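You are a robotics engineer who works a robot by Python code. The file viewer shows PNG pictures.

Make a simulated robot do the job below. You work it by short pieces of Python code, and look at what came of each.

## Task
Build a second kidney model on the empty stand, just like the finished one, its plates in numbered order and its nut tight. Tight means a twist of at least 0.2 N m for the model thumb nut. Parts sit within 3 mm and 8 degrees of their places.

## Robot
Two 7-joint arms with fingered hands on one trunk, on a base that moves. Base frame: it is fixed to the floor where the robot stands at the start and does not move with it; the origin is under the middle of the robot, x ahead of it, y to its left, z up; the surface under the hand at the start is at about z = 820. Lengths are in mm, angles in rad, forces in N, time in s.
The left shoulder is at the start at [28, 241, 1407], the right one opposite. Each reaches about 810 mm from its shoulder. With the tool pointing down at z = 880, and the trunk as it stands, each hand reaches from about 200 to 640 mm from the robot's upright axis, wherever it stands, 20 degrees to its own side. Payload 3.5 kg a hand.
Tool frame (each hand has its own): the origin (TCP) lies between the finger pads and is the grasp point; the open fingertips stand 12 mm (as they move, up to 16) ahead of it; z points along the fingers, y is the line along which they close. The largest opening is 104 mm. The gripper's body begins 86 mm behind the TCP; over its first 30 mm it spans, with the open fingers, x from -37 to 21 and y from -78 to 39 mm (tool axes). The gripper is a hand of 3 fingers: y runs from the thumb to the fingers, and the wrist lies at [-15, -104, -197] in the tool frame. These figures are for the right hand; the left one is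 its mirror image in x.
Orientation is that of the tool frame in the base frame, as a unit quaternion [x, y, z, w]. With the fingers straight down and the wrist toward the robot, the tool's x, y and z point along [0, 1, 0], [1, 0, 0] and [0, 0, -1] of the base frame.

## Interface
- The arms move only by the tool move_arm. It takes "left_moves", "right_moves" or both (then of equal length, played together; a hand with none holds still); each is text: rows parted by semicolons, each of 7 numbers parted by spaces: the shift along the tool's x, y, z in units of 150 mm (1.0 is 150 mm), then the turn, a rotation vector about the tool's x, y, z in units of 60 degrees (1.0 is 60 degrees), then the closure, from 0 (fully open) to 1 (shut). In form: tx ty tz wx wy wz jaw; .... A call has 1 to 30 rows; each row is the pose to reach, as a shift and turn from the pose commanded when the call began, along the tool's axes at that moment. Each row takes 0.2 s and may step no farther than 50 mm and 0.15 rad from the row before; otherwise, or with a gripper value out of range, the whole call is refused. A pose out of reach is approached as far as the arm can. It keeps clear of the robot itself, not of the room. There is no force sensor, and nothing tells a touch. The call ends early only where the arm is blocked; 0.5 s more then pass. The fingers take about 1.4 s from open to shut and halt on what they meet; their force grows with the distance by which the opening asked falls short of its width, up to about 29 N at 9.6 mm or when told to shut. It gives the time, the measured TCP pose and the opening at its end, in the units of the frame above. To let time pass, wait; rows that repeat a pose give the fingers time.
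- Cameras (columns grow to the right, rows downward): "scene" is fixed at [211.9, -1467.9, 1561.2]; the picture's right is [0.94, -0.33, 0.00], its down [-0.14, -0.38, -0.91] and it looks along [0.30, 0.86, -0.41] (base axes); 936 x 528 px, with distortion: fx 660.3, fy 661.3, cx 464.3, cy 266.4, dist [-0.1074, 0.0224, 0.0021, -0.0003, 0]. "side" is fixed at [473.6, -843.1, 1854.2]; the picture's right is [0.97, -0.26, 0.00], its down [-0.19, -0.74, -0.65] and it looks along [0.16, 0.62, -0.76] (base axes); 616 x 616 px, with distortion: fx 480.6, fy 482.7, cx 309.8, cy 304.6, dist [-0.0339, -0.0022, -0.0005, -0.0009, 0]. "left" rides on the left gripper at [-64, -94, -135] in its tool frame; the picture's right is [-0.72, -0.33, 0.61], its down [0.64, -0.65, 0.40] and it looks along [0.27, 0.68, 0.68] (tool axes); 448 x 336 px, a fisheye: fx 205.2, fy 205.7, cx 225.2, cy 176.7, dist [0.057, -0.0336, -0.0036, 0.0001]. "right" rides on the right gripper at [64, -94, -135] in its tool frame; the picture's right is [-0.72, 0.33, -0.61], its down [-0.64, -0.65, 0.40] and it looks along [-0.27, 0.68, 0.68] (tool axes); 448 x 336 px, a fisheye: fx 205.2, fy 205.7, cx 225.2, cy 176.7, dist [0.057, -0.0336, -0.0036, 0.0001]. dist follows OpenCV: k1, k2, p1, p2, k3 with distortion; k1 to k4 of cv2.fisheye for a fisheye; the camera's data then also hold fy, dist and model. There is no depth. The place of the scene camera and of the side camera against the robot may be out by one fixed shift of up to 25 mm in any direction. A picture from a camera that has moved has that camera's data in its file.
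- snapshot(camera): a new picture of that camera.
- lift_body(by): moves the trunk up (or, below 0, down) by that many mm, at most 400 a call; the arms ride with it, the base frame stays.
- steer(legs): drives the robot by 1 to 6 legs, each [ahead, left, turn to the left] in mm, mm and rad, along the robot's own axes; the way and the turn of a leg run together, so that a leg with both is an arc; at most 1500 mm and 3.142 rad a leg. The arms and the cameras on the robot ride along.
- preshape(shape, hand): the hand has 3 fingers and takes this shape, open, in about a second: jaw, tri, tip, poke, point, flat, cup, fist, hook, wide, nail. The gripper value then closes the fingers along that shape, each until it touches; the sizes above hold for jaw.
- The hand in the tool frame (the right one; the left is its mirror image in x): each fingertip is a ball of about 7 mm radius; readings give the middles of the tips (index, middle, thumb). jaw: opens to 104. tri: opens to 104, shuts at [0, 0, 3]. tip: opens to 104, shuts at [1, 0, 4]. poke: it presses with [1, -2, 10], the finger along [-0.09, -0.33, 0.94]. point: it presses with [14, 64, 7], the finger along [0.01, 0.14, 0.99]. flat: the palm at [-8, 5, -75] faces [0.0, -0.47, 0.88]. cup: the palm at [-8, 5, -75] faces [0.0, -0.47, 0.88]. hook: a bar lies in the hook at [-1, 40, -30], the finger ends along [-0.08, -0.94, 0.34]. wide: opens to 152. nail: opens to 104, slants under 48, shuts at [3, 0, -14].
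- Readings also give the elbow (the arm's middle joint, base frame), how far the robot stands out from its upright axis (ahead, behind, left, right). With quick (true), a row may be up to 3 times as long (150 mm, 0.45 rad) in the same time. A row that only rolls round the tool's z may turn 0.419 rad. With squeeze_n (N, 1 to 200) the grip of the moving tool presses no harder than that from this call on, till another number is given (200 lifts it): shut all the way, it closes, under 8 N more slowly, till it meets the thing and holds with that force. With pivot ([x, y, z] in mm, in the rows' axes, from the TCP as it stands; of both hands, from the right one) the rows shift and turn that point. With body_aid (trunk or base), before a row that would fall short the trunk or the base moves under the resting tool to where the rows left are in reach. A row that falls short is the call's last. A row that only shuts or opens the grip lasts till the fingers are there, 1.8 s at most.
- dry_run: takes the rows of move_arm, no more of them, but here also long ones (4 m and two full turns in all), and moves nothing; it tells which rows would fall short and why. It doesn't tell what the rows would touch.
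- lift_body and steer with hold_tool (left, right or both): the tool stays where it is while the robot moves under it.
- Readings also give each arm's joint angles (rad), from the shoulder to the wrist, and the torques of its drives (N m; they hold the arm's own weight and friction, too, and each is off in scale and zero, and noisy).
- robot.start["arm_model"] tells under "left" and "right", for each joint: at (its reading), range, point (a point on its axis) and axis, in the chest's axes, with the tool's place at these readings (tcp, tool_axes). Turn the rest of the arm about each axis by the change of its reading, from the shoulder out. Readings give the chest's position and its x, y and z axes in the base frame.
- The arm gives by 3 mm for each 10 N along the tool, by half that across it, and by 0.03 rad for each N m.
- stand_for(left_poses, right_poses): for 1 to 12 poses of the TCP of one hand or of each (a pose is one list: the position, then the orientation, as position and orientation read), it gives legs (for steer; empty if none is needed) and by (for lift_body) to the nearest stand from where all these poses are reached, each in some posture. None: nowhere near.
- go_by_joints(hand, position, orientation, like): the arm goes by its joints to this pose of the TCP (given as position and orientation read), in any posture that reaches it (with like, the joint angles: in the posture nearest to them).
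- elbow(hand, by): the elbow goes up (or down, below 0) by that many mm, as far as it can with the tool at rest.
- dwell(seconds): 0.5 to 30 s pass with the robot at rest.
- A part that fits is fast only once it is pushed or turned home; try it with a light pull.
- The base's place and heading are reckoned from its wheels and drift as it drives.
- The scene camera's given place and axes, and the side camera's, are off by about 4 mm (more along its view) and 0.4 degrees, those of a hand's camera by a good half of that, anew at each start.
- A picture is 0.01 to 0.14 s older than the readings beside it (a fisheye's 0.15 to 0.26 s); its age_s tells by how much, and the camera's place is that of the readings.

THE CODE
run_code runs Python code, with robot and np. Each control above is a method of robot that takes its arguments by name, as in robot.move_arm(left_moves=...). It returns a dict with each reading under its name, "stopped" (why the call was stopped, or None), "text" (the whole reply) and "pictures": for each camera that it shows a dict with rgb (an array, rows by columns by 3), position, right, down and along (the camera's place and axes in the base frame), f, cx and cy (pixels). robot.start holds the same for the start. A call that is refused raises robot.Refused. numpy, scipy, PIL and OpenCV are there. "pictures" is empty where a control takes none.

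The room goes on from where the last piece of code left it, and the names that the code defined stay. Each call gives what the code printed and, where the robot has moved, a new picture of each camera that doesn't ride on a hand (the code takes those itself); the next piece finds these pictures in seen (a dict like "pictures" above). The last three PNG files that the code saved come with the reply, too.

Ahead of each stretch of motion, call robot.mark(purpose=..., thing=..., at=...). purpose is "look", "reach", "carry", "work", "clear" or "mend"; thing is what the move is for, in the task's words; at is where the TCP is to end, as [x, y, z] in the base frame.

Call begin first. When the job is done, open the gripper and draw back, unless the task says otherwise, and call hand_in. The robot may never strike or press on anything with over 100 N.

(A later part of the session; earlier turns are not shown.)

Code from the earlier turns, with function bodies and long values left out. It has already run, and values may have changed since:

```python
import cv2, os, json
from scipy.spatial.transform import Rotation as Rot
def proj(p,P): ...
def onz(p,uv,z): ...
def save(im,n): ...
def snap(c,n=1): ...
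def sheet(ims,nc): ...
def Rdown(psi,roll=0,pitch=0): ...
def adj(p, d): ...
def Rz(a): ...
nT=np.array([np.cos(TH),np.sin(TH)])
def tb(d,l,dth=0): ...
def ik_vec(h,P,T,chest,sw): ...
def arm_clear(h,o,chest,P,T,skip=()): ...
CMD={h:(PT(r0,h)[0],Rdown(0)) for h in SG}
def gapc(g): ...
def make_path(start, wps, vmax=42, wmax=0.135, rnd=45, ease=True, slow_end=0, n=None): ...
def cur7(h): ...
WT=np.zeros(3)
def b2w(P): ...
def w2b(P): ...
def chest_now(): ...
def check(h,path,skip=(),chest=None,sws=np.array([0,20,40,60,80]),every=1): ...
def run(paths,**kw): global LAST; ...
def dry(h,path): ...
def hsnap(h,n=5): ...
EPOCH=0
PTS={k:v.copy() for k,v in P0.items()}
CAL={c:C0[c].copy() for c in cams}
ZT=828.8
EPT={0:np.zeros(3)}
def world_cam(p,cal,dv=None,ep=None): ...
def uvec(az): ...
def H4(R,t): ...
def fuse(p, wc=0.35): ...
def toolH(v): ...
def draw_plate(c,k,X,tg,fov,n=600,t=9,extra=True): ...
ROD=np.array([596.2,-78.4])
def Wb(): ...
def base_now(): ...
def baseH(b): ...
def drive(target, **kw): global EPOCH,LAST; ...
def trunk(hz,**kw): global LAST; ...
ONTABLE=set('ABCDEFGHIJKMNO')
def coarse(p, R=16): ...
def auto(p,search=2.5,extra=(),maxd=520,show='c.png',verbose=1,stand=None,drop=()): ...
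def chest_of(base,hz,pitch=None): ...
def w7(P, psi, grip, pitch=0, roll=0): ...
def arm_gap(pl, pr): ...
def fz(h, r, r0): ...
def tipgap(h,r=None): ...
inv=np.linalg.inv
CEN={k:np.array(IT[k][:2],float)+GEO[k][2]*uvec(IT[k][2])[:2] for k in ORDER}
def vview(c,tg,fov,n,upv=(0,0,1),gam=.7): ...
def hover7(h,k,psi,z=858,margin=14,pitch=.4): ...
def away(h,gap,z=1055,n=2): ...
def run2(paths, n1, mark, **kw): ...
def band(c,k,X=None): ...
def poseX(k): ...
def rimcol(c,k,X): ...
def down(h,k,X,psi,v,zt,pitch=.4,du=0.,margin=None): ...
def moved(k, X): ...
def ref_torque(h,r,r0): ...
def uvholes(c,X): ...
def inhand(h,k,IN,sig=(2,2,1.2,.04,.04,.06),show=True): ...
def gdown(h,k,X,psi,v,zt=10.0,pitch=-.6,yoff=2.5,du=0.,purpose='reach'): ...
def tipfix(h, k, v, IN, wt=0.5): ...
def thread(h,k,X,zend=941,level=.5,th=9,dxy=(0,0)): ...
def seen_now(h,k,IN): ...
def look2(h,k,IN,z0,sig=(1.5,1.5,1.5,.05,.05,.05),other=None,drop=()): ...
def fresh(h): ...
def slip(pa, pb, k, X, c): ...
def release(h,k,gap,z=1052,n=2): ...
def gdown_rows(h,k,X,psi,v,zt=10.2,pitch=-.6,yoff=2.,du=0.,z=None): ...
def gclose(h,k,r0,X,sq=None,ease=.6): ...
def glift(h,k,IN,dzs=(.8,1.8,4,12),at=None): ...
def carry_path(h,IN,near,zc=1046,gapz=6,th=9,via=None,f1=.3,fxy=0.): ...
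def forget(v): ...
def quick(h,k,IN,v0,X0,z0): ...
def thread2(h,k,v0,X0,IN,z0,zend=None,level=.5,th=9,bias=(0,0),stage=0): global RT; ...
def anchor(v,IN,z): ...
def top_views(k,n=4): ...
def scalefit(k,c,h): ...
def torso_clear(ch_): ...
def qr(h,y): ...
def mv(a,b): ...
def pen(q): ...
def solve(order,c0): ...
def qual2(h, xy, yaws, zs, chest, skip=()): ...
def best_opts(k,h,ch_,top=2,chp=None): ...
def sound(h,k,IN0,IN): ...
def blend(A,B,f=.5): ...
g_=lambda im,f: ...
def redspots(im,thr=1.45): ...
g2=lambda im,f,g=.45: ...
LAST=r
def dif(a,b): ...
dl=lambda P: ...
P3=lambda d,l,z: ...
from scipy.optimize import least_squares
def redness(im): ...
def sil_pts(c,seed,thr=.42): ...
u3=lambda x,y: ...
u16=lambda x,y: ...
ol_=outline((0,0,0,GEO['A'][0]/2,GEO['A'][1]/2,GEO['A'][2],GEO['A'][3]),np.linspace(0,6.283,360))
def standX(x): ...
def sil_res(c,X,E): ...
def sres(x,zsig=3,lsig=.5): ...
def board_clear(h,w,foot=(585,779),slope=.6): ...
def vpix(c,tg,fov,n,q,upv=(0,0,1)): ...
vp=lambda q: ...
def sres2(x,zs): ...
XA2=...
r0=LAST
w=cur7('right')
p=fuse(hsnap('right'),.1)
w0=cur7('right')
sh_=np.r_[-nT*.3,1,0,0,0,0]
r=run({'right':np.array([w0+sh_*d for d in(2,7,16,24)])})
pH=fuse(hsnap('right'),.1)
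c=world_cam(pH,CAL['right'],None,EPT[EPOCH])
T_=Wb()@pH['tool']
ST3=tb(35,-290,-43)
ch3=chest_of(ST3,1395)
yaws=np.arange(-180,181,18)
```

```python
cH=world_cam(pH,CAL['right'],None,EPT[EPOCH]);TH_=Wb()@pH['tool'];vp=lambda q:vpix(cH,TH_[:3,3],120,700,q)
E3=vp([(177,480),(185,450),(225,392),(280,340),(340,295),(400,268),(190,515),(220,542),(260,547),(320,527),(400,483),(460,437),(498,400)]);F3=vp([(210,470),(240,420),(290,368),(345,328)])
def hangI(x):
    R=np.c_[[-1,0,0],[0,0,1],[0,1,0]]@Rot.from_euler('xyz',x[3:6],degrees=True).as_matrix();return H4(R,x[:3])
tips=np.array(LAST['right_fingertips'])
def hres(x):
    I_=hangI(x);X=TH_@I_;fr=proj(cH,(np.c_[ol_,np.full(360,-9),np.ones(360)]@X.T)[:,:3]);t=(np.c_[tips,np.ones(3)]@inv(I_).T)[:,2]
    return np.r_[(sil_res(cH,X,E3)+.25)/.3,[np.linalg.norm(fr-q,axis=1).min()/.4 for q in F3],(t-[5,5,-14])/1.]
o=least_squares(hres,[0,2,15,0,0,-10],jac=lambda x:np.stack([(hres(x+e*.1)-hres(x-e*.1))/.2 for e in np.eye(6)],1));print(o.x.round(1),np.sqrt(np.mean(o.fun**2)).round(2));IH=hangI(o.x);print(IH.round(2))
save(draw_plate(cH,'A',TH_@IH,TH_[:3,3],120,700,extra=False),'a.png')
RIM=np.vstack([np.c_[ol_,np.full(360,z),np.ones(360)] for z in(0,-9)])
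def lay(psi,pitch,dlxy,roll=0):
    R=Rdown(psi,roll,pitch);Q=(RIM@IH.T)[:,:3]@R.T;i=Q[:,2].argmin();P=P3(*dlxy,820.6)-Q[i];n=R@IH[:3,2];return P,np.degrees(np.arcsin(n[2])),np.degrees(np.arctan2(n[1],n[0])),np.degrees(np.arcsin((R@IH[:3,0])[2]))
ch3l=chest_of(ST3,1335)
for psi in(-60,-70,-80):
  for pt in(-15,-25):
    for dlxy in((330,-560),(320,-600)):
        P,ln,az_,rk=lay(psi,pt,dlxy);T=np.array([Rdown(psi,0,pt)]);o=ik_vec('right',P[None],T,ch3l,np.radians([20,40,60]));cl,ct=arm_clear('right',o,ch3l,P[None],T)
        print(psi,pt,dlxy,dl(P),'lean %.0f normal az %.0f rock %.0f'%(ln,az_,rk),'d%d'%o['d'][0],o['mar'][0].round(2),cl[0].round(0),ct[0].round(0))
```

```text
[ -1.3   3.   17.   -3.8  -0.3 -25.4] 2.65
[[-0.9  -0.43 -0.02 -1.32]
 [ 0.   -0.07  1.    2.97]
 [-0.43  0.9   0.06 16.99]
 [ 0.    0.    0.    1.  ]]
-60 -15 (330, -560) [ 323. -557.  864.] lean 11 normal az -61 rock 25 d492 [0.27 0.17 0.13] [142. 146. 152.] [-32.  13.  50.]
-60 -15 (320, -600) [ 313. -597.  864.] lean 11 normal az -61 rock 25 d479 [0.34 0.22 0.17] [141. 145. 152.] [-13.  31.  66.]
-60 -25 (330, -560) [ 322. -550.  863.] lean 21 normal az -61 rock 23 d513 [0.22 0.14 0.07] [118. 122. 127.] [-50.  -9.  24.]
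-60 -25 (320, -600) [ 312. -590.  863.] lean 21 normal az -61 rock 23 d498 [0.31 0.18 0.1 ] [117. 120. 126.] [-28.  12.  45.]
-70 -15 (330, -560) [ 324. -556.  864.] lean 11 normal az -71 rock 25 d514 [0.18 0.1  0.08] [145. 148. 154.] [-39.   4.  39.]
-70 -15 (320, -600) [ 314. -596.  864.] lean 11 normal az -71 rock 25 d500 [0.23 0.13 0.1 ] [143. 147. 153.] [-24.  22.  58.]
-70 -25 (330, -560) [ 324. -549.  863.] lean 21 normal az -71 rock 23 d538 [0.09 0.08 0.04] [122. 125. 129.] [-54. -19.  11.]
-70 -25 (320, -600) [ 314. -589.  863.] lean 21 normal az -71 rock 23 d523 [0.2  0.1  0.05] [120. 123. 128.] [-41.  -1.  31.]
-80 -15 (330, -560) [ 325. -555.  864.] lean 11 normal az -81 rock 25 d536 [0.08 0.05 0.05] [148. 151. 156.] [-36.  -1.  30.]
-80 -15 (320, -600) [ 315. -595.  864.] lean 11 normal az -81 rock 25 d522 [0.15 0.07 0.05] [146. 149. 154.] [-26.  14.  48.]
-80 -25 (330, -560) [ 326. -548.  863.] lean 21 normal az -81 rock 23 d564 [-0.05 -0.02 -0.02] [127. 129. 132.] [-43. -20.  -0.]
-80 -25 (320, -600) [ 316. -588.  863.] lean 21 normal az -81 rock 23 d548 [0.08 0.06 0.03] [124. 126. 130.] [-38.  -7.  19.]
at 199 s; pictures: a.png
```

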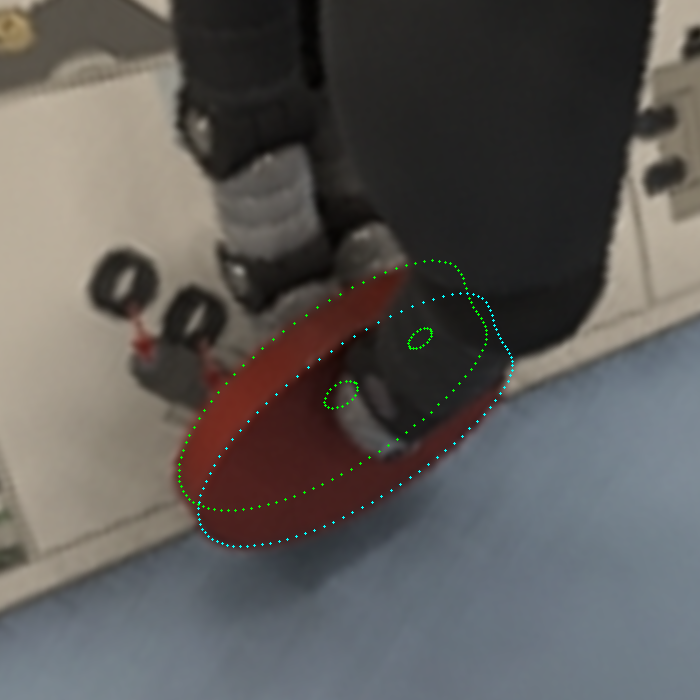

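```python
IH=hangI([-1.3,3,16.5,-3,0,-14])
yy=np.arange(-18,73,9)
for hz in(1335,1395):
  chh=chest_of(ST3,hz)
  for dlxy in((300,-520),(350,-520),(330,-560),(380,-560),(330,-600),(380,-600)):
    xy=P3(*dlxy,0)[:2];ql=qual2('left',xy+20*uvec(135)[:2],yy,[832,960],chh)[0];s=''
    for psi in(-25,-40,-55):
        P,ln,az_,rk=lay(psi,-24,dlxy);T=np.array([Rdown(psi,0,-24)]);o=ik_vec('right',P[None],T,chh,np.radians([40,60]));cl,ct=arm_clear('right',o,chh,P[None],T);s+=' | %d d%d %s t%s'%(psi,o['d'][0],o['mar'][0].round(2).tolist(),ct[0].round(0).tolist())
    print(hz,dlxy,'left max yaw',yy[ql>.7].max() if (ql>.7).any() else None,s)
print(dict(zip(yaws.tolist(),qual2('left',ROD,yaws,[945,1035],ch3l,skip=('rod','pin','stack'))[0].round(1).tolist())))
```

```text
1335 (300, -520) left max yaw None  | -25 d427 [0.5, 0.35] t[-22.0, -22.0] | -40 d456 [0.24, 0.13] t[-20.0, -20.0] | -55 d491 [0.07, -0.0] t[-17.0, -6.0]
1335 (350, -520) left max yaw None  | -25 d458 [0.5, 0.45] t[-1.0, 15.0] | -40 d489 [0.34, 0.25] t[-7.0, 17.0] | -55 d525 [0.16, 0.13] t[-25.0, 8.0]
1335 (330, -560) left max yaw None  | -25 d439 [0.63, 0.51] t[11.0, 27.0] | -40 d467 [0.38, 0.27] t[6.0, 29.0] | -55 d501 [0.2, 0.12] t[-1.0, 33.0]
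1335 (380, -560) left max yaw None  | -25 d473 [0.5, 0.5] t[24.0, 53.0] | -40 d502 [0.33, 0.33] t[8.0, 42.0] | -55 d538 [0.14, 0.14] t[-13.0, 17.0]
1335 (330, -600) left max yaw 0  | -25 d437 [0.69, 0.62] t[28.0, 50.0] | -40 d462 [0.48, 0.36] t[21.0, 51.0] | -55 d494 [0.27, 0.18] t[15.0, 49.0]
1335 (380, -600) left max yaw 9  | -25 d471 [0.55, 0.58] t[39.0, 68.0] | -40 d497 [0.4, 0.42] t[24.0, 58.0] | -55 d532 [0.23, 0.24] t[2.0, 33.0]
1395 (300, -520) left max yaw 0  | -25 d479 [0.56, 0.51] t[-18.0, -2.0] | -40 d505 [0.39, 0.32] t[-25.0, -1.0] | -55 d537 [0.21, 0.18] t[-39.0, -14.0]
1395 (350, -520) left max yaw 9  | -25 d508 [0.43, 0.4] t[-9.0, 17.0] | -40 d536 [0.25, 0.22] t[-29.0, -4.0] | -55 d569 [0.0, -0.01] t[-51.0, -34.0]
1395 (330, -560) left max yaw 9  | -25 d491 [0.56, 0.55] t[2.0, 28.0] | -40 d516 [0.39, 0.38] t[-8.0, 20.0] | -55 d547 [0.2, 0.19] t[-31.0, -5.0]
1395 (380, -560) left max yaw 27  | -25 d522 [0.41, 0.41] t[5.0, 33.0] | -40 d549 [0.22, 0.22] t[-23.0, 3.0] | -55 d582 [-0.12, -0.13] t[-42.0, -39.0]
1395 (330, -600) left max yaw 9  | -25 d489 [0.61, 0.63] t[21.0, 45.0] | -40 d512 [0.46, 0.46] t[10.0, 37.0] | -55 d541 [0.28, 0.28] t[-12.0, 14.0]
1395 (380, -600) left max yaw 9  | -25 d520 [0.46, 0.48] t[22.0, 50.0] | -40 d545 [0.29, 0.3] t[-6.0, 20.0] | -55 d576 [0.03, 0.03] t[-24.0, -12.0]
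{-180: 0.1, -162: 0.7, -144: 0.9, -126: 1.1, -108: 1.1, -90: 0.2, -72: 0.0, -54: 0.1, -36: 0.2, -18: 0.1, 0: -0.1, 18: -0.3, 36: -0.2, 54: -0.4, 72: -1.1, 90: -1.3, 108: -1.3, 126: -1.1, 144: -0.8, 162: -0.4, 180: 0.1}
at 199 s; pictures: none, as the robot has not moved
```

```python
PL,ln,az_,rk=lay(-25,-24,(360,-600));print(dl(PL),ln,az_,rk)
robot.mark(purpose='mend',thing='plate 7',at=[float(x) for x in w2b(PL)])
r=trunk(1395)
# where the hand must be now so that it ends over the set-down spot after the drive
cur=Wb()@baseH(base_now());Pb=inv(baseH(ST3))@np.r_[PL[:2],900,1];Pn=(cur@Pb)[:3];dth=np.degrees(np.arctan2(cur[1,0],cur[0,0])-ST3[2]);print(dl(Pn),dth)
w0=cur7('right');w1=w7(Pn,-25+dth,1,pitch=-8);a=w0.copy();a[:3]=w2b(P3(520,-1130,915));a[3]+=(w1[3]-w0[3])*.2
path=make_path(w0,[a,w1],vmax=36,rnd=50);check('right',path,every=2)
```

```text
[ 351. -595.  862.] 21.087186086765108 -25.777524033308648 12.76816519348682
chest [250.9, -802.7, 1392.3] [0.6201, 0.7841, -0.0265] None
t200.1 left pos [  89.1 -264.5 1103.3] err [0.  1.9 2.1] rot err [ 0.35 -0.09  0.01] gap 65.8 swivel 58 q [-0.44, 0.91, 0.66, 1.99, 1.35, -1.3, -0.48] tips [[-6.0, 39.8, 3.7], [11.1, 40.2, 3.8], [0.1, -40.7, 3.0]]
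t200.1 right pos [ 928.5 -973.   885.2] err [ 0.3  3.7 -0.3] rot err [ 0.59 -0.13 -0.14] gap 3.8 swivel 68 q [-0.41, 0.7, 0.38, 1.31, 0.75, -0.43, 0.14] tips [[6.7, 5.8, 4.2], [-12.3, 8.1, 3.9], [-0.1, -11.9, 2.9]]
[ 354. -613.  900.] 76.23898904366133
0 [918, -968, 889, 21] d483 hand 121 table mar [0.58, 0.69, 0.84, 0.75, 0.65] arm [185, 187, 191, 198, 206] torso 236
2 [874, -930, 905, 24] d439 hand 137 table mar [0.43, 0.57, 0.75, 0.65, 0.54] arm [186, 197, 202, 210, 219] torso 230
4 [827, -881, 914, 28] d399 hand 146 table mar [0.3, 0.48, 0.68, 0.61, 0.52] arm [195, 204, 210, 217, 227] torso 230
6 [786, -826, 912, 31] d378 hand 145 table mar [0.24, 0.47, 0.58, 0.58, 0.58] arm [201, 204, 209, 216, 225] torso 195
8 [746, -771, 910, 34] d366 hand 143 table mar [0.26, 0.52, 0.53, 0.53, 0.53] arm [201, 203, 208, 215, 223] torso 157
10 [705, -716, 908, 37] d365 hand 141 table mar [0.34, 0.53, 0.53, 0.53, 0.53] arm [200, 202, 206, 213, 221] torso 119
12 [665, -660, 907, 40] d374 hand 139 table mar [0.42, 0.57, 0.57, 0.57, 0.57] arm [198, 199, 204, 211, 219] torso 93
14 [624, -605, 905, 44] d393 hand 137 table mar [0.45, 0.65, 0.65, 0.65, 0.65] arm [196, 191, 202, 209, 217] torso 84
16 [584, -549, 903, 47] d420 hand 135 table mar [0.42, 0.64, 0.78, 0.74, 0.71] arm [191, 188, 200, 207, 216] torso 96
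18 [544, -494, 901, 50] d454 hand 133 table mar [0.34, 0.52, 0.64, 0.7, 0.69] arm [191, 192, 199, 206, 215] torso 108
20 [524, -468, 900, 51] d473 hand 132 table mar [0.29, 0.45, 0.56, 0.61, 0.59] arm [193, 195, 199, 206, 214] torso 109
at 200 s; pictures: scene, side
```

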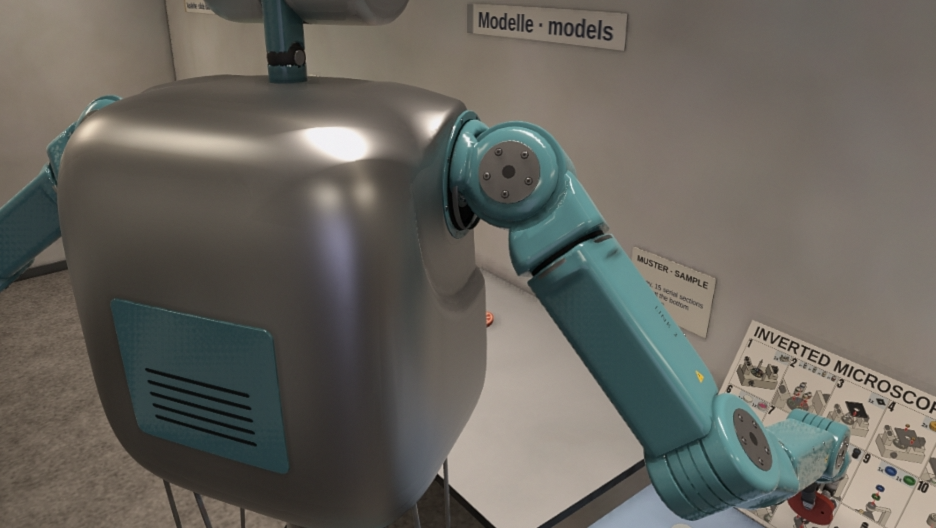

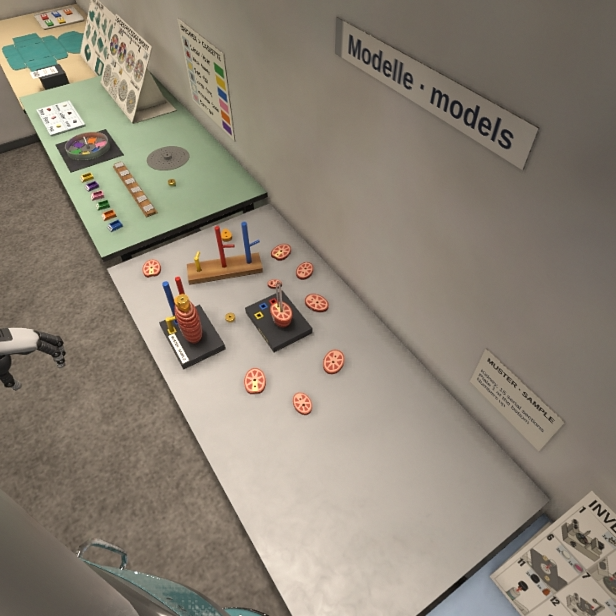

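```python
r=run({'right':path});print(tipgap('right'))
if 2.5<tipgap('right')<7.5 and not r['stopped']:
    r=drive(np.array(ST3))
pr=fuse(hsnap('right'));pl=fuse(hsnap('left'));save(sheet([g2(pl['rgb'],2,.7),g2(pr['rgb'],2,.7)],2),'a.png')
```

```text
t204.8 right pos [ 522.6 -465.6  904.3] err [-1.7  2.2  4.3] rot err [ 0.67 -0.23  0.05] gap 2.6 swivel 13 q [0.24, -0.01, -0.81, 1.45, -0.47, -1.08, 0.96] tips [[5.5, 6.4, 3.5], [-10.0, 7.5, 3.3], [1.2, -11.4, 3.3]]
4.4
right tilt differs [ 0.274 -8.743] [ 0. -8.]
leg [  4.8 603.3] -1.331 base [123.6, -273.0, -0.436] target [ 123.826 -264.56    -0.433] None
t208.7 left pos [ 612.5   11.3 1102.3] err [0. 0. 0.] rot err [ 0.01 -0.36  0.1 ] gap 65.8 swivel 58 q [-0.44, 0.91, 0.66, 1.99, 1.35, -1.3, -0.48] tips [[-6.0, 39.8, 3.7], [11.1, 40.2, 3.8], [0.1, -40.7, 3.0]]
t208.7 right pos [ 519.9 -459.9  904.8] err [0. 0. 0.] rot err [-0.07 -0.79  0.11] gap 2.9 swivel 13 q [0.24, -0.0, -0.81, 1.45, -0.47, -1.08, 0.96] tips [[5.5, 6.4, 3.5], [-10.5, 7.7, 3.9], [1.2, -11.4, 3.3]]
at 209 s; pictures: scene, side, a.png
```

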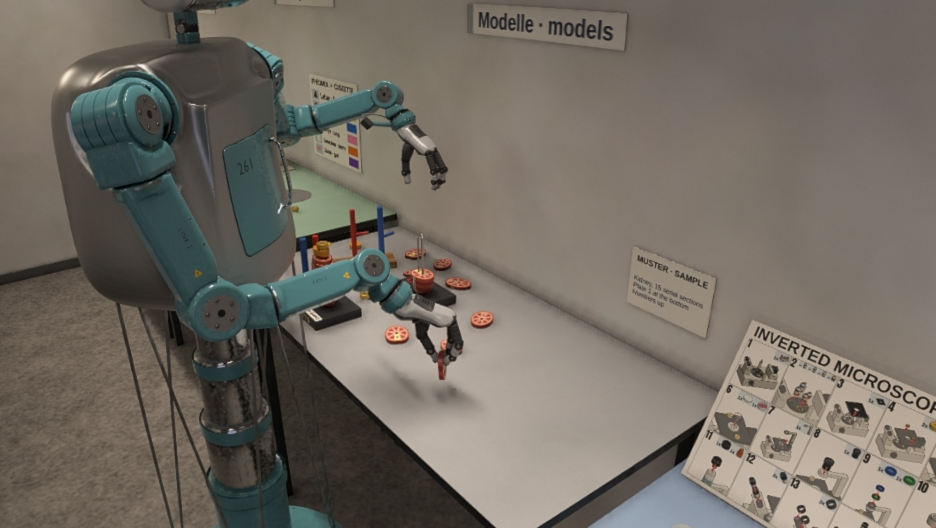

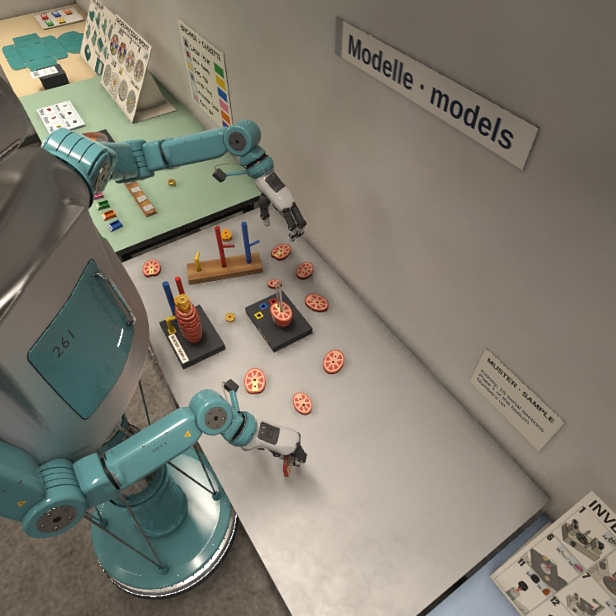

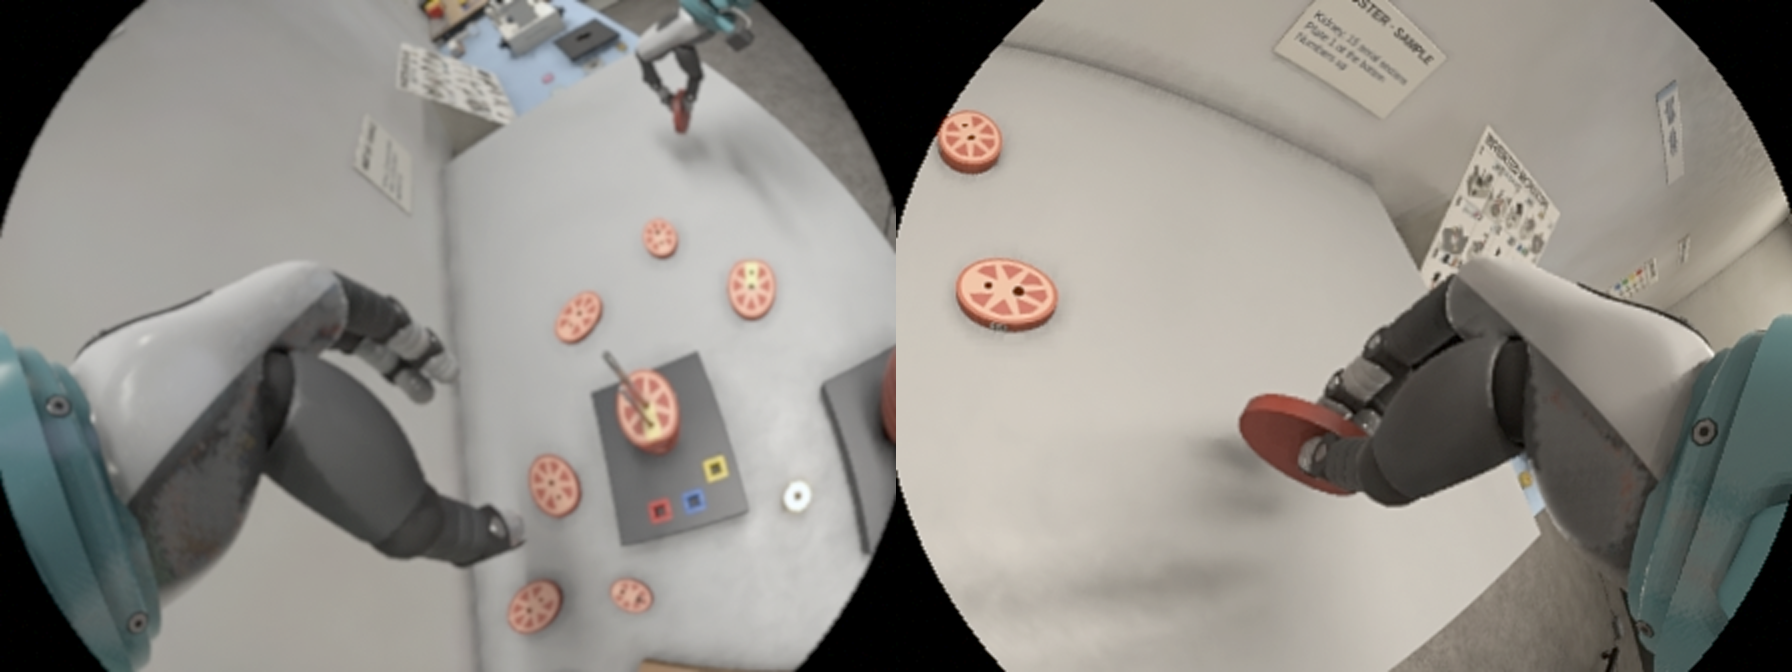

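```python
d_,s_=coarse(pl);print(d_,s_);EPT[EPOCH][:2]+=d_
vL=auto(pl,search=3.5,extra=('ys','bs','rs'),drop=['Op'],show='b.png',maxd=600)
vR=auto(pr,search=3.5,drop=['Op'],show='c.png',maxd=600,verbose=2);print(WT)
print(LAST['right_elbow'],dl(b2w(np.array(LAST['right_elbow']))))
save(vview(vR['c'],PTS['H'],80,600),'a.png')
```

```text
[ 3. -6.] 0.18983807
ZT 829.61+-0.56 rms 0.62 rod [ 597.4   -79.06 1004.92] az 107.9 sp 18.05 stand z 844.44 cal {'l': [1.7, -1.9, 4.6], 'r': [0.1, -0.4, 0.7]}
59 left dv [ 0.01 -0.    0.26] [ 0.01 -0.01  0.  ] n 11 0 0 rms 0.39 {}
epochs {5: ([0.0, 0.0], 0.0), 6: ([8.7, -5.4], -0.43)}
ZT 829.60+-0.56 rms 0.62 rod [ 597.39  -79.11 1004.88] az 107.9 sp 18.05 stand z 844.42 cal {'l': [1.7, -1.9, 4.6], 'r': [0.1, -0.3, 0.7]}
59 left dv [0.28 0.19 0.28] [ 0.04 -0.06  0.07] n 11 0 0 rms 0.40 {}
60 right dv [-0.28 -0.19  0.07] [ 0.04 -0.04  0.01] n 3 0 0 rms 0.49 {}
epochs {5: ([0.0, 0.0], 0.0), 6: ([8.1, -4.8], -0.53)}
[ 8.14  -4.776 -0.009]
[130.1, -513.8, 1103.8] [ -36. -535. 1104.]
at 209 s; pictures: b.png, c.png, a.png
```

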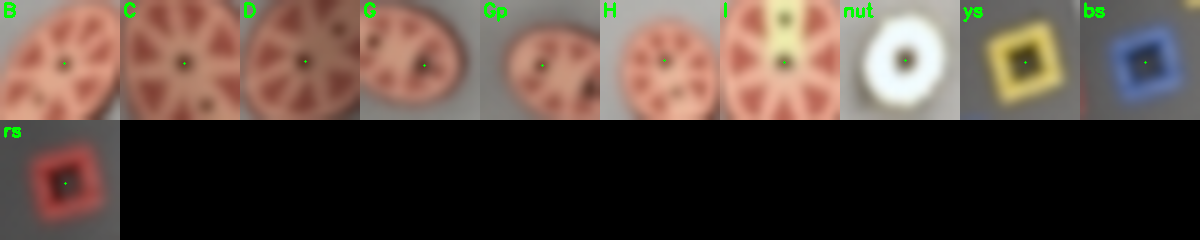

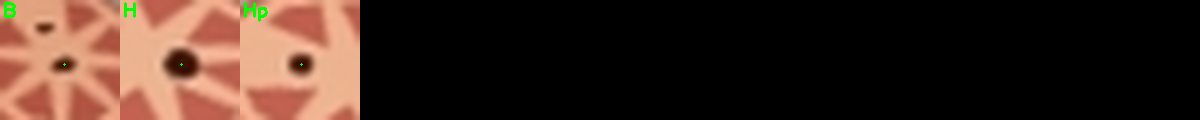

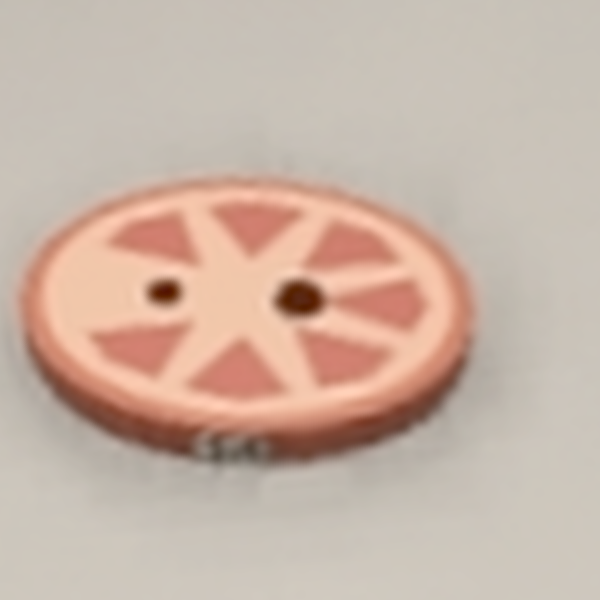

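```python
psn=snap('scene',5);cSn=adj(psn,CAL['scene']);pdn=snap('side',5);cDn=adj(pdn,CAL['side']);TR=toolH(vR);Xh=TR@IH
save(sheet([draw_plate(c_,'A',Xh,Xh[:3,3],110,480,extra=False) for c_ in(cSn,cDn,vL['c'],vR['c'])],4),'a.png')
w0=cur7('right');err=TR[:3,3]-b2w(CMD['right'][0]);PL,ln,az_,rk=lay(-25,-24,(362,-600));w1=w7(PL-err+[0,0,1.5],-25,1,pitch=-24)
path=make_path(w0,[w1],vmax=12,wmax=.07,slow_end=3);print(len(path),w0.round(1),w1.round(1));check('right',path,every=2);dry('right',path)
```

```text
7 [ 519.9 -459.9  904.8  -25.1    0.    -8.     1. ] [ 516.9 -445.7  862.8  -24.5    0.   -24.     1. ]
0 [520, -459, 901, -25] d474 hand 132 table mar [0.29, 0.45, 0.55, 0.6, 0.58] arm [193, 194, 198, 204, 212] torso 107
2 [518, -453, 885, -25] d485 hand 110 table mar [0.31, 0.45, 0.54, 0.57, 0.54] arm [169, 170, 173, 179, 185] torso 91
4 [517, -448, 868, -25] d502 hand 86 table mar [0.31, 0.44, 0.51, 0.53, 0.48] arm [144, 144, 147, 150, 155] torso 73
6 [517, -446, 863, -24] d509 hand 78 table mar [0.31, 0.43, 0.5, 0.51, 0.46] arm [135, 136, 138, 141, 146] torso 66
every row is in reach
right fingertips at the last pose, as now bent (base frame): [[526.0, -442.0, 862.0], [521.0, -458.0, 863.0], [509.0, -440.0, 855.0]]
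at 209 s; pictures: scene, side, a.png
```

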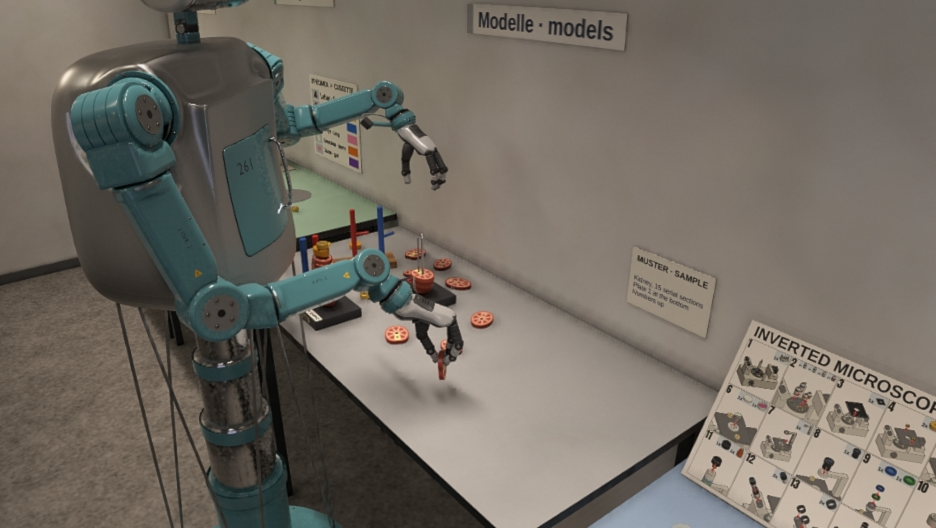

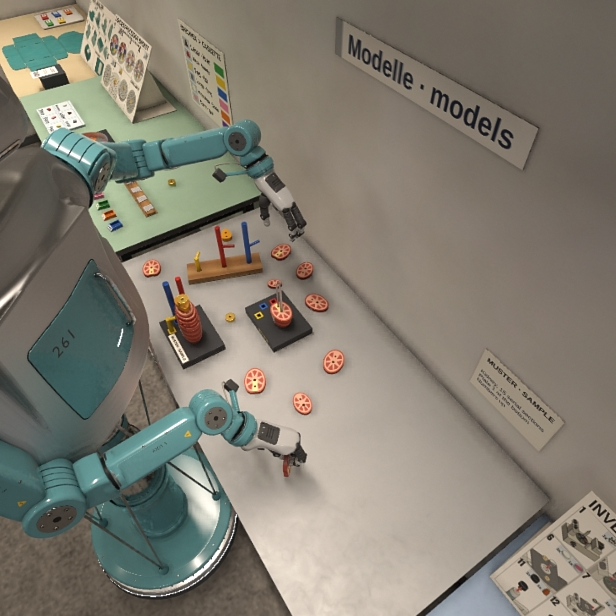

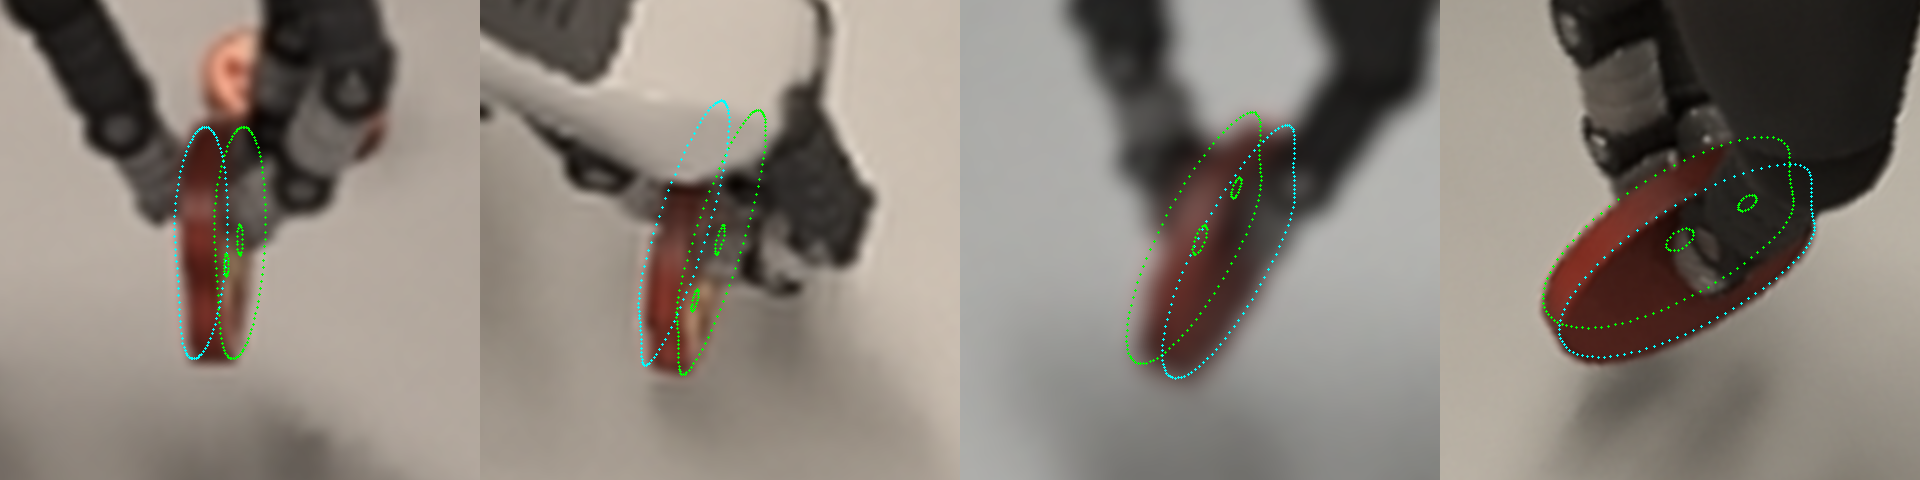

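```python
r0=LAST;PL,ln,az_,rk=lay(-25,-27,(362,-600));w1=w7(PL-err+[0,0,.8],-25,1,pitch=-27)
path=make_path(w0,[w1],vmax=12,wmax=.08,slow_end=3);r=run({'right':path});print(fz('right',r,r0),tipgap('right'))
pr=fuse(hsnap('right'));cR=world_cam(pr,CAL['right'],None,EPT[EPOCH]);Xh=Wb()@pr['tool']@IH;print('lowest',(RIM@Xh.T)[:,2].min().round(1))
cSn=adj(snap('scene',5),CAL['scene']);cLn=world_cam(fuse(hsnap('left')),CAL['left'],vL['dv'],EPT[EPOCH])
save(sheet([vview(c_,Xh[:3,3],130,560) for c_ in(cSn,cLn,cR)],3),'a.png')
```

```text
t210.6 right pos [ 515.6 -443.9  861.6] err [0.7 0.9 0.1] rot err [ 0.04 -0.7   0.26] gap 3.0 swivel 9 q [0.15, -0.03, -0.92, 1.17, -1.15, -0.83, 1.58] tips [[5.5, 6.4, 3.5], [-10.5, 7.7, 3.9], [1.2, -11.4, 3.3]]
[ 4.1  0.2 -1.8] 4.5
lowest 821.4
at 211 s; pictures: scene, side, a.png
```

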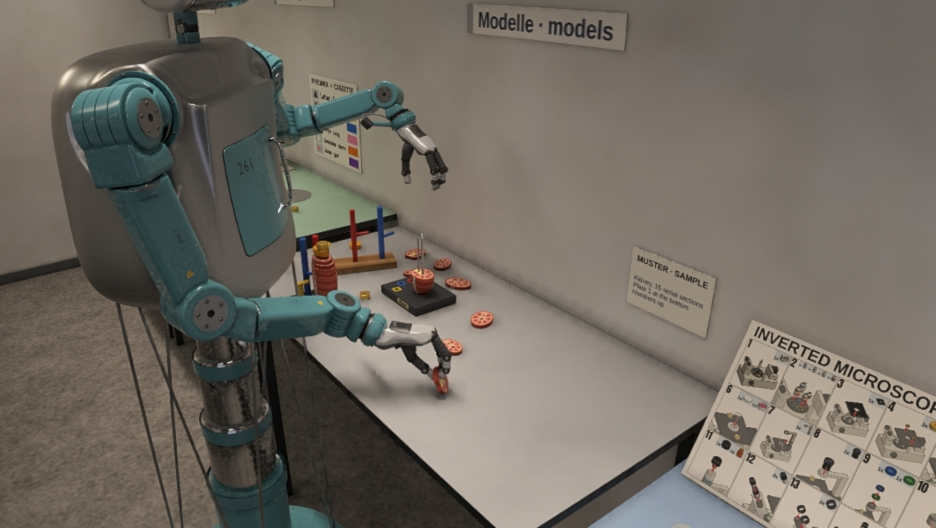

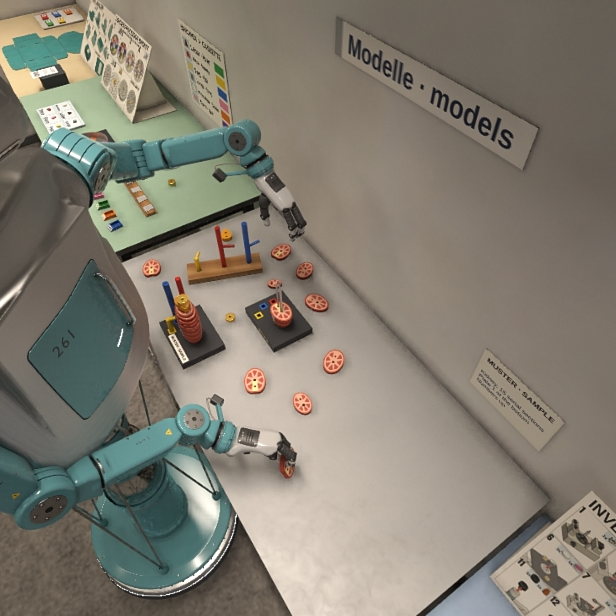

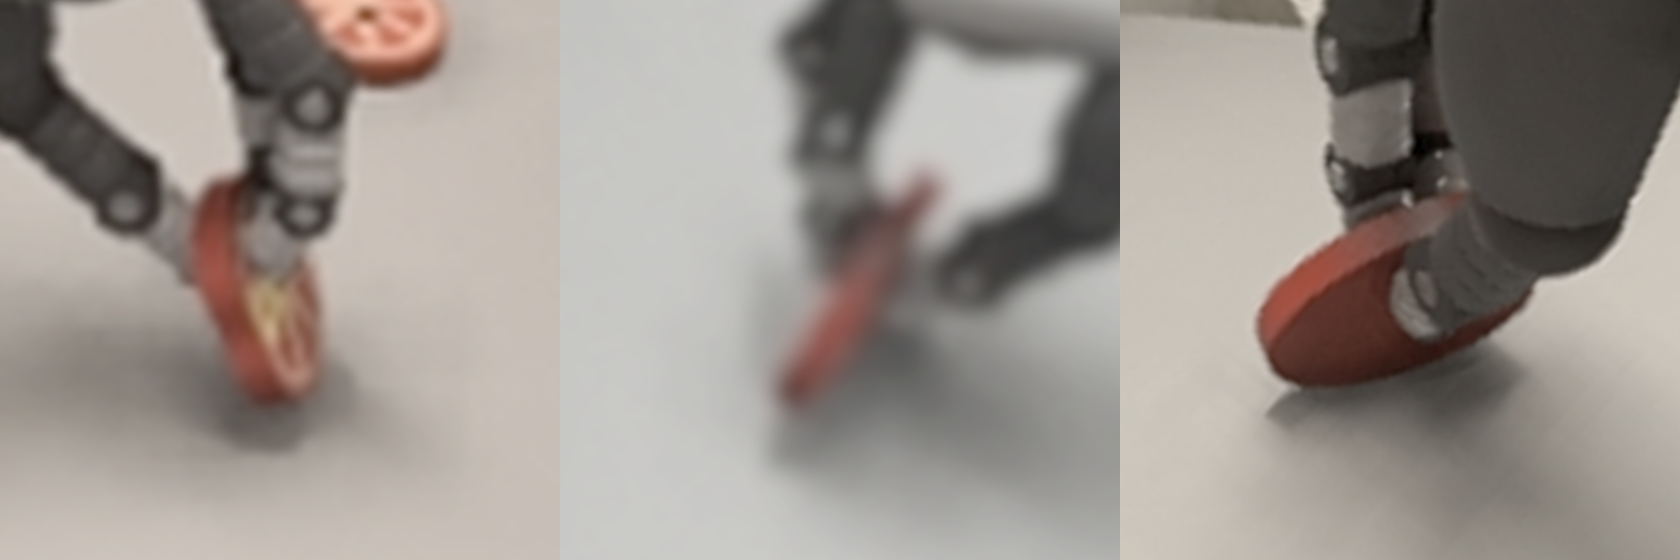

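```python
w0=cur7('right');u_=uvec(w0[3]+180)[:2];rows=[]
for g,s_,dz in((14,0,0),(26,0,0),(40,0,0),(54,1,0),(68,3,0),(80,6,1),(88,10,2),(88,12,3)):
    w=w0.copy();w[:2]+=u_*s_;w[2]+=dz;w[6]=gapc(g);rows.append(w)
r=run({'right':np.array(rows)})
pr=fuse(hsnap('right'));cR=world_cam(pr,CAL['right'],None,EPT[EPOCH]);tg=P3(345,-583,828)
cSn=adj(snap('scene',5),CAL['scene']);cLn=world_cam(fuse(hsnap('left')),CAL['left'],vL['dv'],EPT[EPOCH])
save(sheet([vview(c_,tg,150,560) for c_ in(cSn,cLn,cR)],3),'a.png')
```

```text
t214.2 right pos [ 505.4 -439.9  863.3] err [ 1.4 -0.1 -1.2] rot err [-0.02 -0.61  0.23] gap 90.1 swivel 8 q [0.12, -0.01, -0.92, 1.22, -1.16, -0.85, 1.56] tips [[6.0, 49.5, 3.8], [-10.9, 50.2, 4.1], [-0.5, -51.4, 2.7]]
at 214 s; pictures: scene, side, a.png
```

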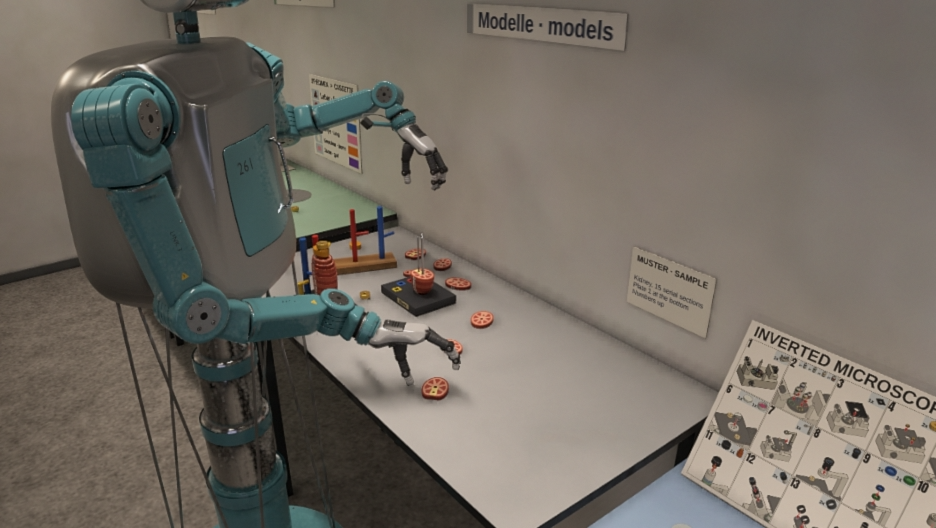

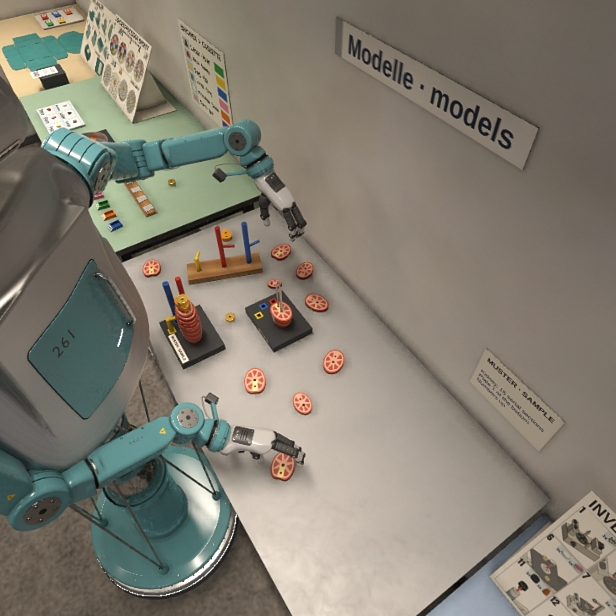

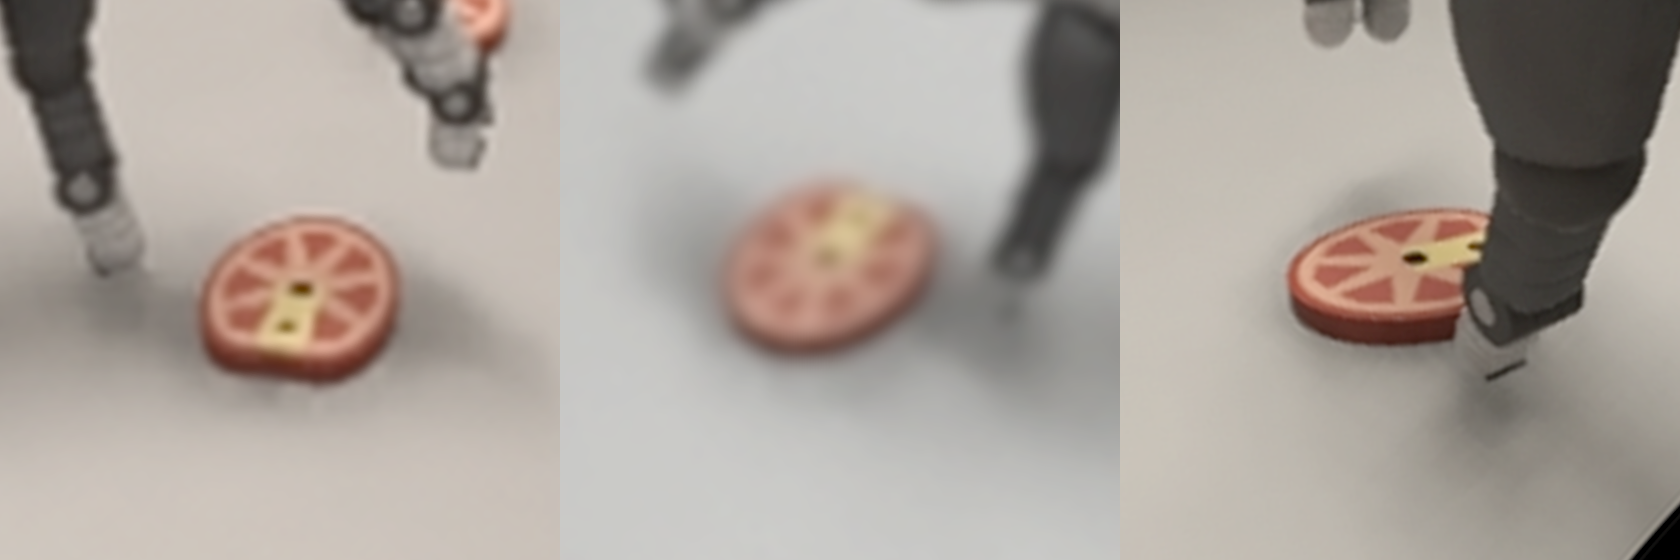

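```python
cR=world_cam(pr,CAL['right'],vR['dv'],EPT[EPOCH])
a=onz(cR,vpix(cR,tg,150,560,(294,257)),ZT);b=onz(cR,vpix(cR,tg,150,560,(357,246)),ZT);azA=np.degrees(np.arctan2(*(b-a)[1::-1]));print(a,dl(a),np.linalg.norm(b-a),azA)
XA=H4(Rz(np.radians(azA)),a);save(sheet([draw_plate(c_,'A',XA,a,110,560,extra=False) for c_ in(cSn,cLn,cR)],3),'a.png')
chN=chest_now();chW=(b2w(chN[0]),Rz(WT[2])@chN[1]);yy=np.arange(-180,91,9)
print(dict(zip(yy.tolist(),qual2('left',a[:2],yy,[832,900],chW)[0].round(1).tolist())))
print(dict(zip(yy.tolist(),qual2('left',ROD,yy,[945,1035],chW,skip=('rod','pin','stack'))[0].round(1).tolist())))
print(cur7('left').round(1),cur7('right').round(1))
```

```text
[ 512.579 -454.963  829.601] [ 345. -592.  830.] 18.712666986016337 -120.09111323729229
{-180: -5.0, -171: -5.0, -162: -5.0, -153: -5.0, -144: -5.0, -135: -5.0, -126: -0.3, -117: 0.5, -108: 1.2, -99: 1.2, -90: 1.2, -81: 1.2, -72: 1.2, -63: 1.2, -54: 1.2, -45: 1.2, -36: 1.2, -27: 1.2, -18: 1.2, -9: 1.1, 0: 1.1, 9: 1.1, 18: 0.7, 27: 0.0, 36: -5.0, 45: -5.0, 54: -5.0, 63: -5.0, 72: -5.0, 81: -5.0, 90: -5.0}
{-180: 0.3, -171: 0.6, -162: 0.9, -153: 0.9, -144: 0.9, -135: 1.0, -126: 1.1, -117: 1.1, -108: 1.1, -99: 1.2, -90: 1.2, -81: 1.2, -72: 1.2, -63: 1.2, -54: 1.2, -45: 1.2, -36: 1.2, -27: 1.2, -18: 1.2, -9: 1.1, 0: 1.0, 9: 1.0, 18: 1.0, 27: 1.1, 36: 0.8, 45: 0.7, 54: 0.6, 63: 0.2, 72: -0.2, 81: -0.6, 90: -0.8}
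[ 612.5   11.3 1102.3  -51.2    0.     0.     0.4] [ 504.  -439.8  864.5  -24.5    0.   -27.     0.2]
at 214 s; pictures: a.png
```

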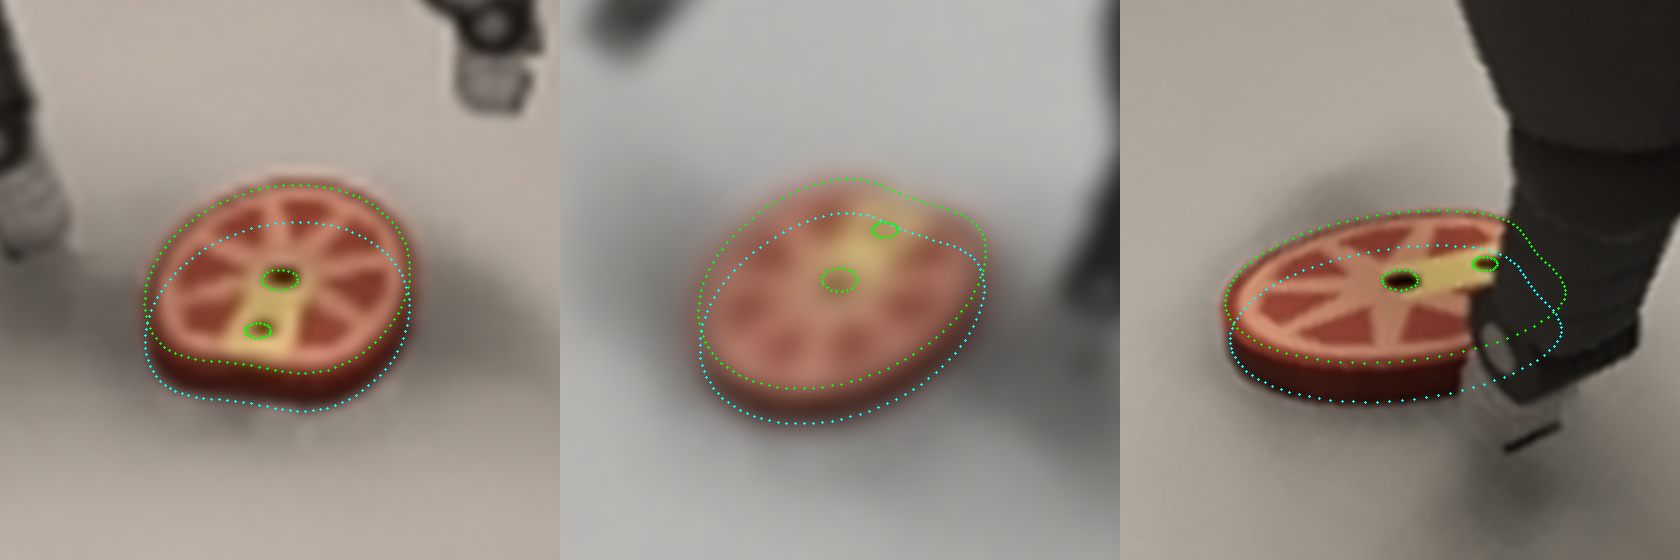

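```python
moved('A',XA);ONTABLE.add('A')
w0=cur7('right');a=w0.copy();a[2]=905;a[:2]+=uvec(-70)[:2]*15;a[5]=-20;pk=np.array([300,-760,1000,-25,0,0,gapc(66)]);a[6]=w0[6]
pathR=make_path(w0,[a,pk],rnd=40)
HL=hover7('left','A',azA+90,z=852,margin=10,pitch=-.6);w0=cur7('left');a=w0+(HL-w0)*.45;a[2]=1040;b=HL.copy();b[2]=900
pathL=make_path(w0,[a,b,HL],rnd=60,slow_end=3);print(len(pathR),len(pathL))
check('right',pathR,every=3);check('left',pathL,every=2)
print([int(arm_gap(pathL[i],pathR[min(i,len(pathR)-1)])) for i in range(len(pathL))])
```

```text
12 16
0 [506, -445, 880, -24] d490 hand 94 table mar [0.35, 0.47, 0.55, 0.56, 0.5] arm [151, 151, 153, 157, 161] torso 67
3 [458, -529, 928, -25] d403 hand 153 table mar [0.45, 0.67, 0.7, 0.7, 0.68] arm [226, 228, 232, 236, 241] torso 76
6 [390, -629, 959, -25] d344 hand 197 table mar [0.41, 0.44, 0.44, 0.44, 0.44] arm [294, 300, 307, 314, 320] torso 106
9 [322, -728, 990, -25] d331 hand 249 table mar [0.36, 0.38, 0.38, 0.38, 0.38] arm [345, 368, 380, 392, 402] torso 169
11 [300, -760, 1000, -25] d337 hand 270 table mar [0.39, 0.41, 0.41, 0.41, 0.41] arm [340, 389, 403, 416, 427] torso 193
0 [609, -4, 1098, -50] d356 hand 91 rod mar [-0.04, 0.19, 0.46, 0.49, 0.36] arm [52, 79, 146, 219, 215] torso 269
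2 [594, -71, 1078, -47] d320 hand 67 rod mar [0.07, 0.29, 0.34, 0.34, 0.34] arm [29, 56, 124, 204, 245] torso 210
4 [576, -147, 1054, -44] d299 hand 69 rod mar [0.25, 0.25, 0.25, 0.25, 0.25] arm [37, 46, 104, 179, 228] torso 155
6 [559, -222, 1025, -40] d306 hand 128 stack mar [0.28, 0.28, 0.28, 0.28, 0.28] arm [53, 42, 86, 155, 202] torso 125
8 [543, -292, 986, -37] d340 hand 179 stack mar [0.41, 0.42, 0.42, 0.42, 0.42] arm [56, 39, 72, 139, 183] torso 118
10 [527, -362, 948, -34] d391 hand 181 table mar [0.39, 0.63, 0.64, 0.64, 0.64] arm [50, 28, 62, 124, 174] torso 117
12 [511, -431, 905, -30] d454 hand 139 table mar [0.31, 0.49, 0.62, 0.69, 0.68] arm [59, 36, 61, 114, 168] torso 120
14 [507, -448, 857, -30] d496 hand 90 table mar [0.27, 0.42, 0.53, 0.57, 0.56] arm [67, 48, 64, 106, 156] torso 107
15 [507, -448, 852, -30] d500 hand 85 table mar [0.27, 0.42, 0.52, 0.57, 0.55] arm [68, 49, 64, 104, 154] torso 105
[357, 334, 332, 334, 324, 312, 302, 297, 295, 297, 288, 268, 241, 235, 245, 247]
at 214 s; pictures: none, as the robot has not moved
```

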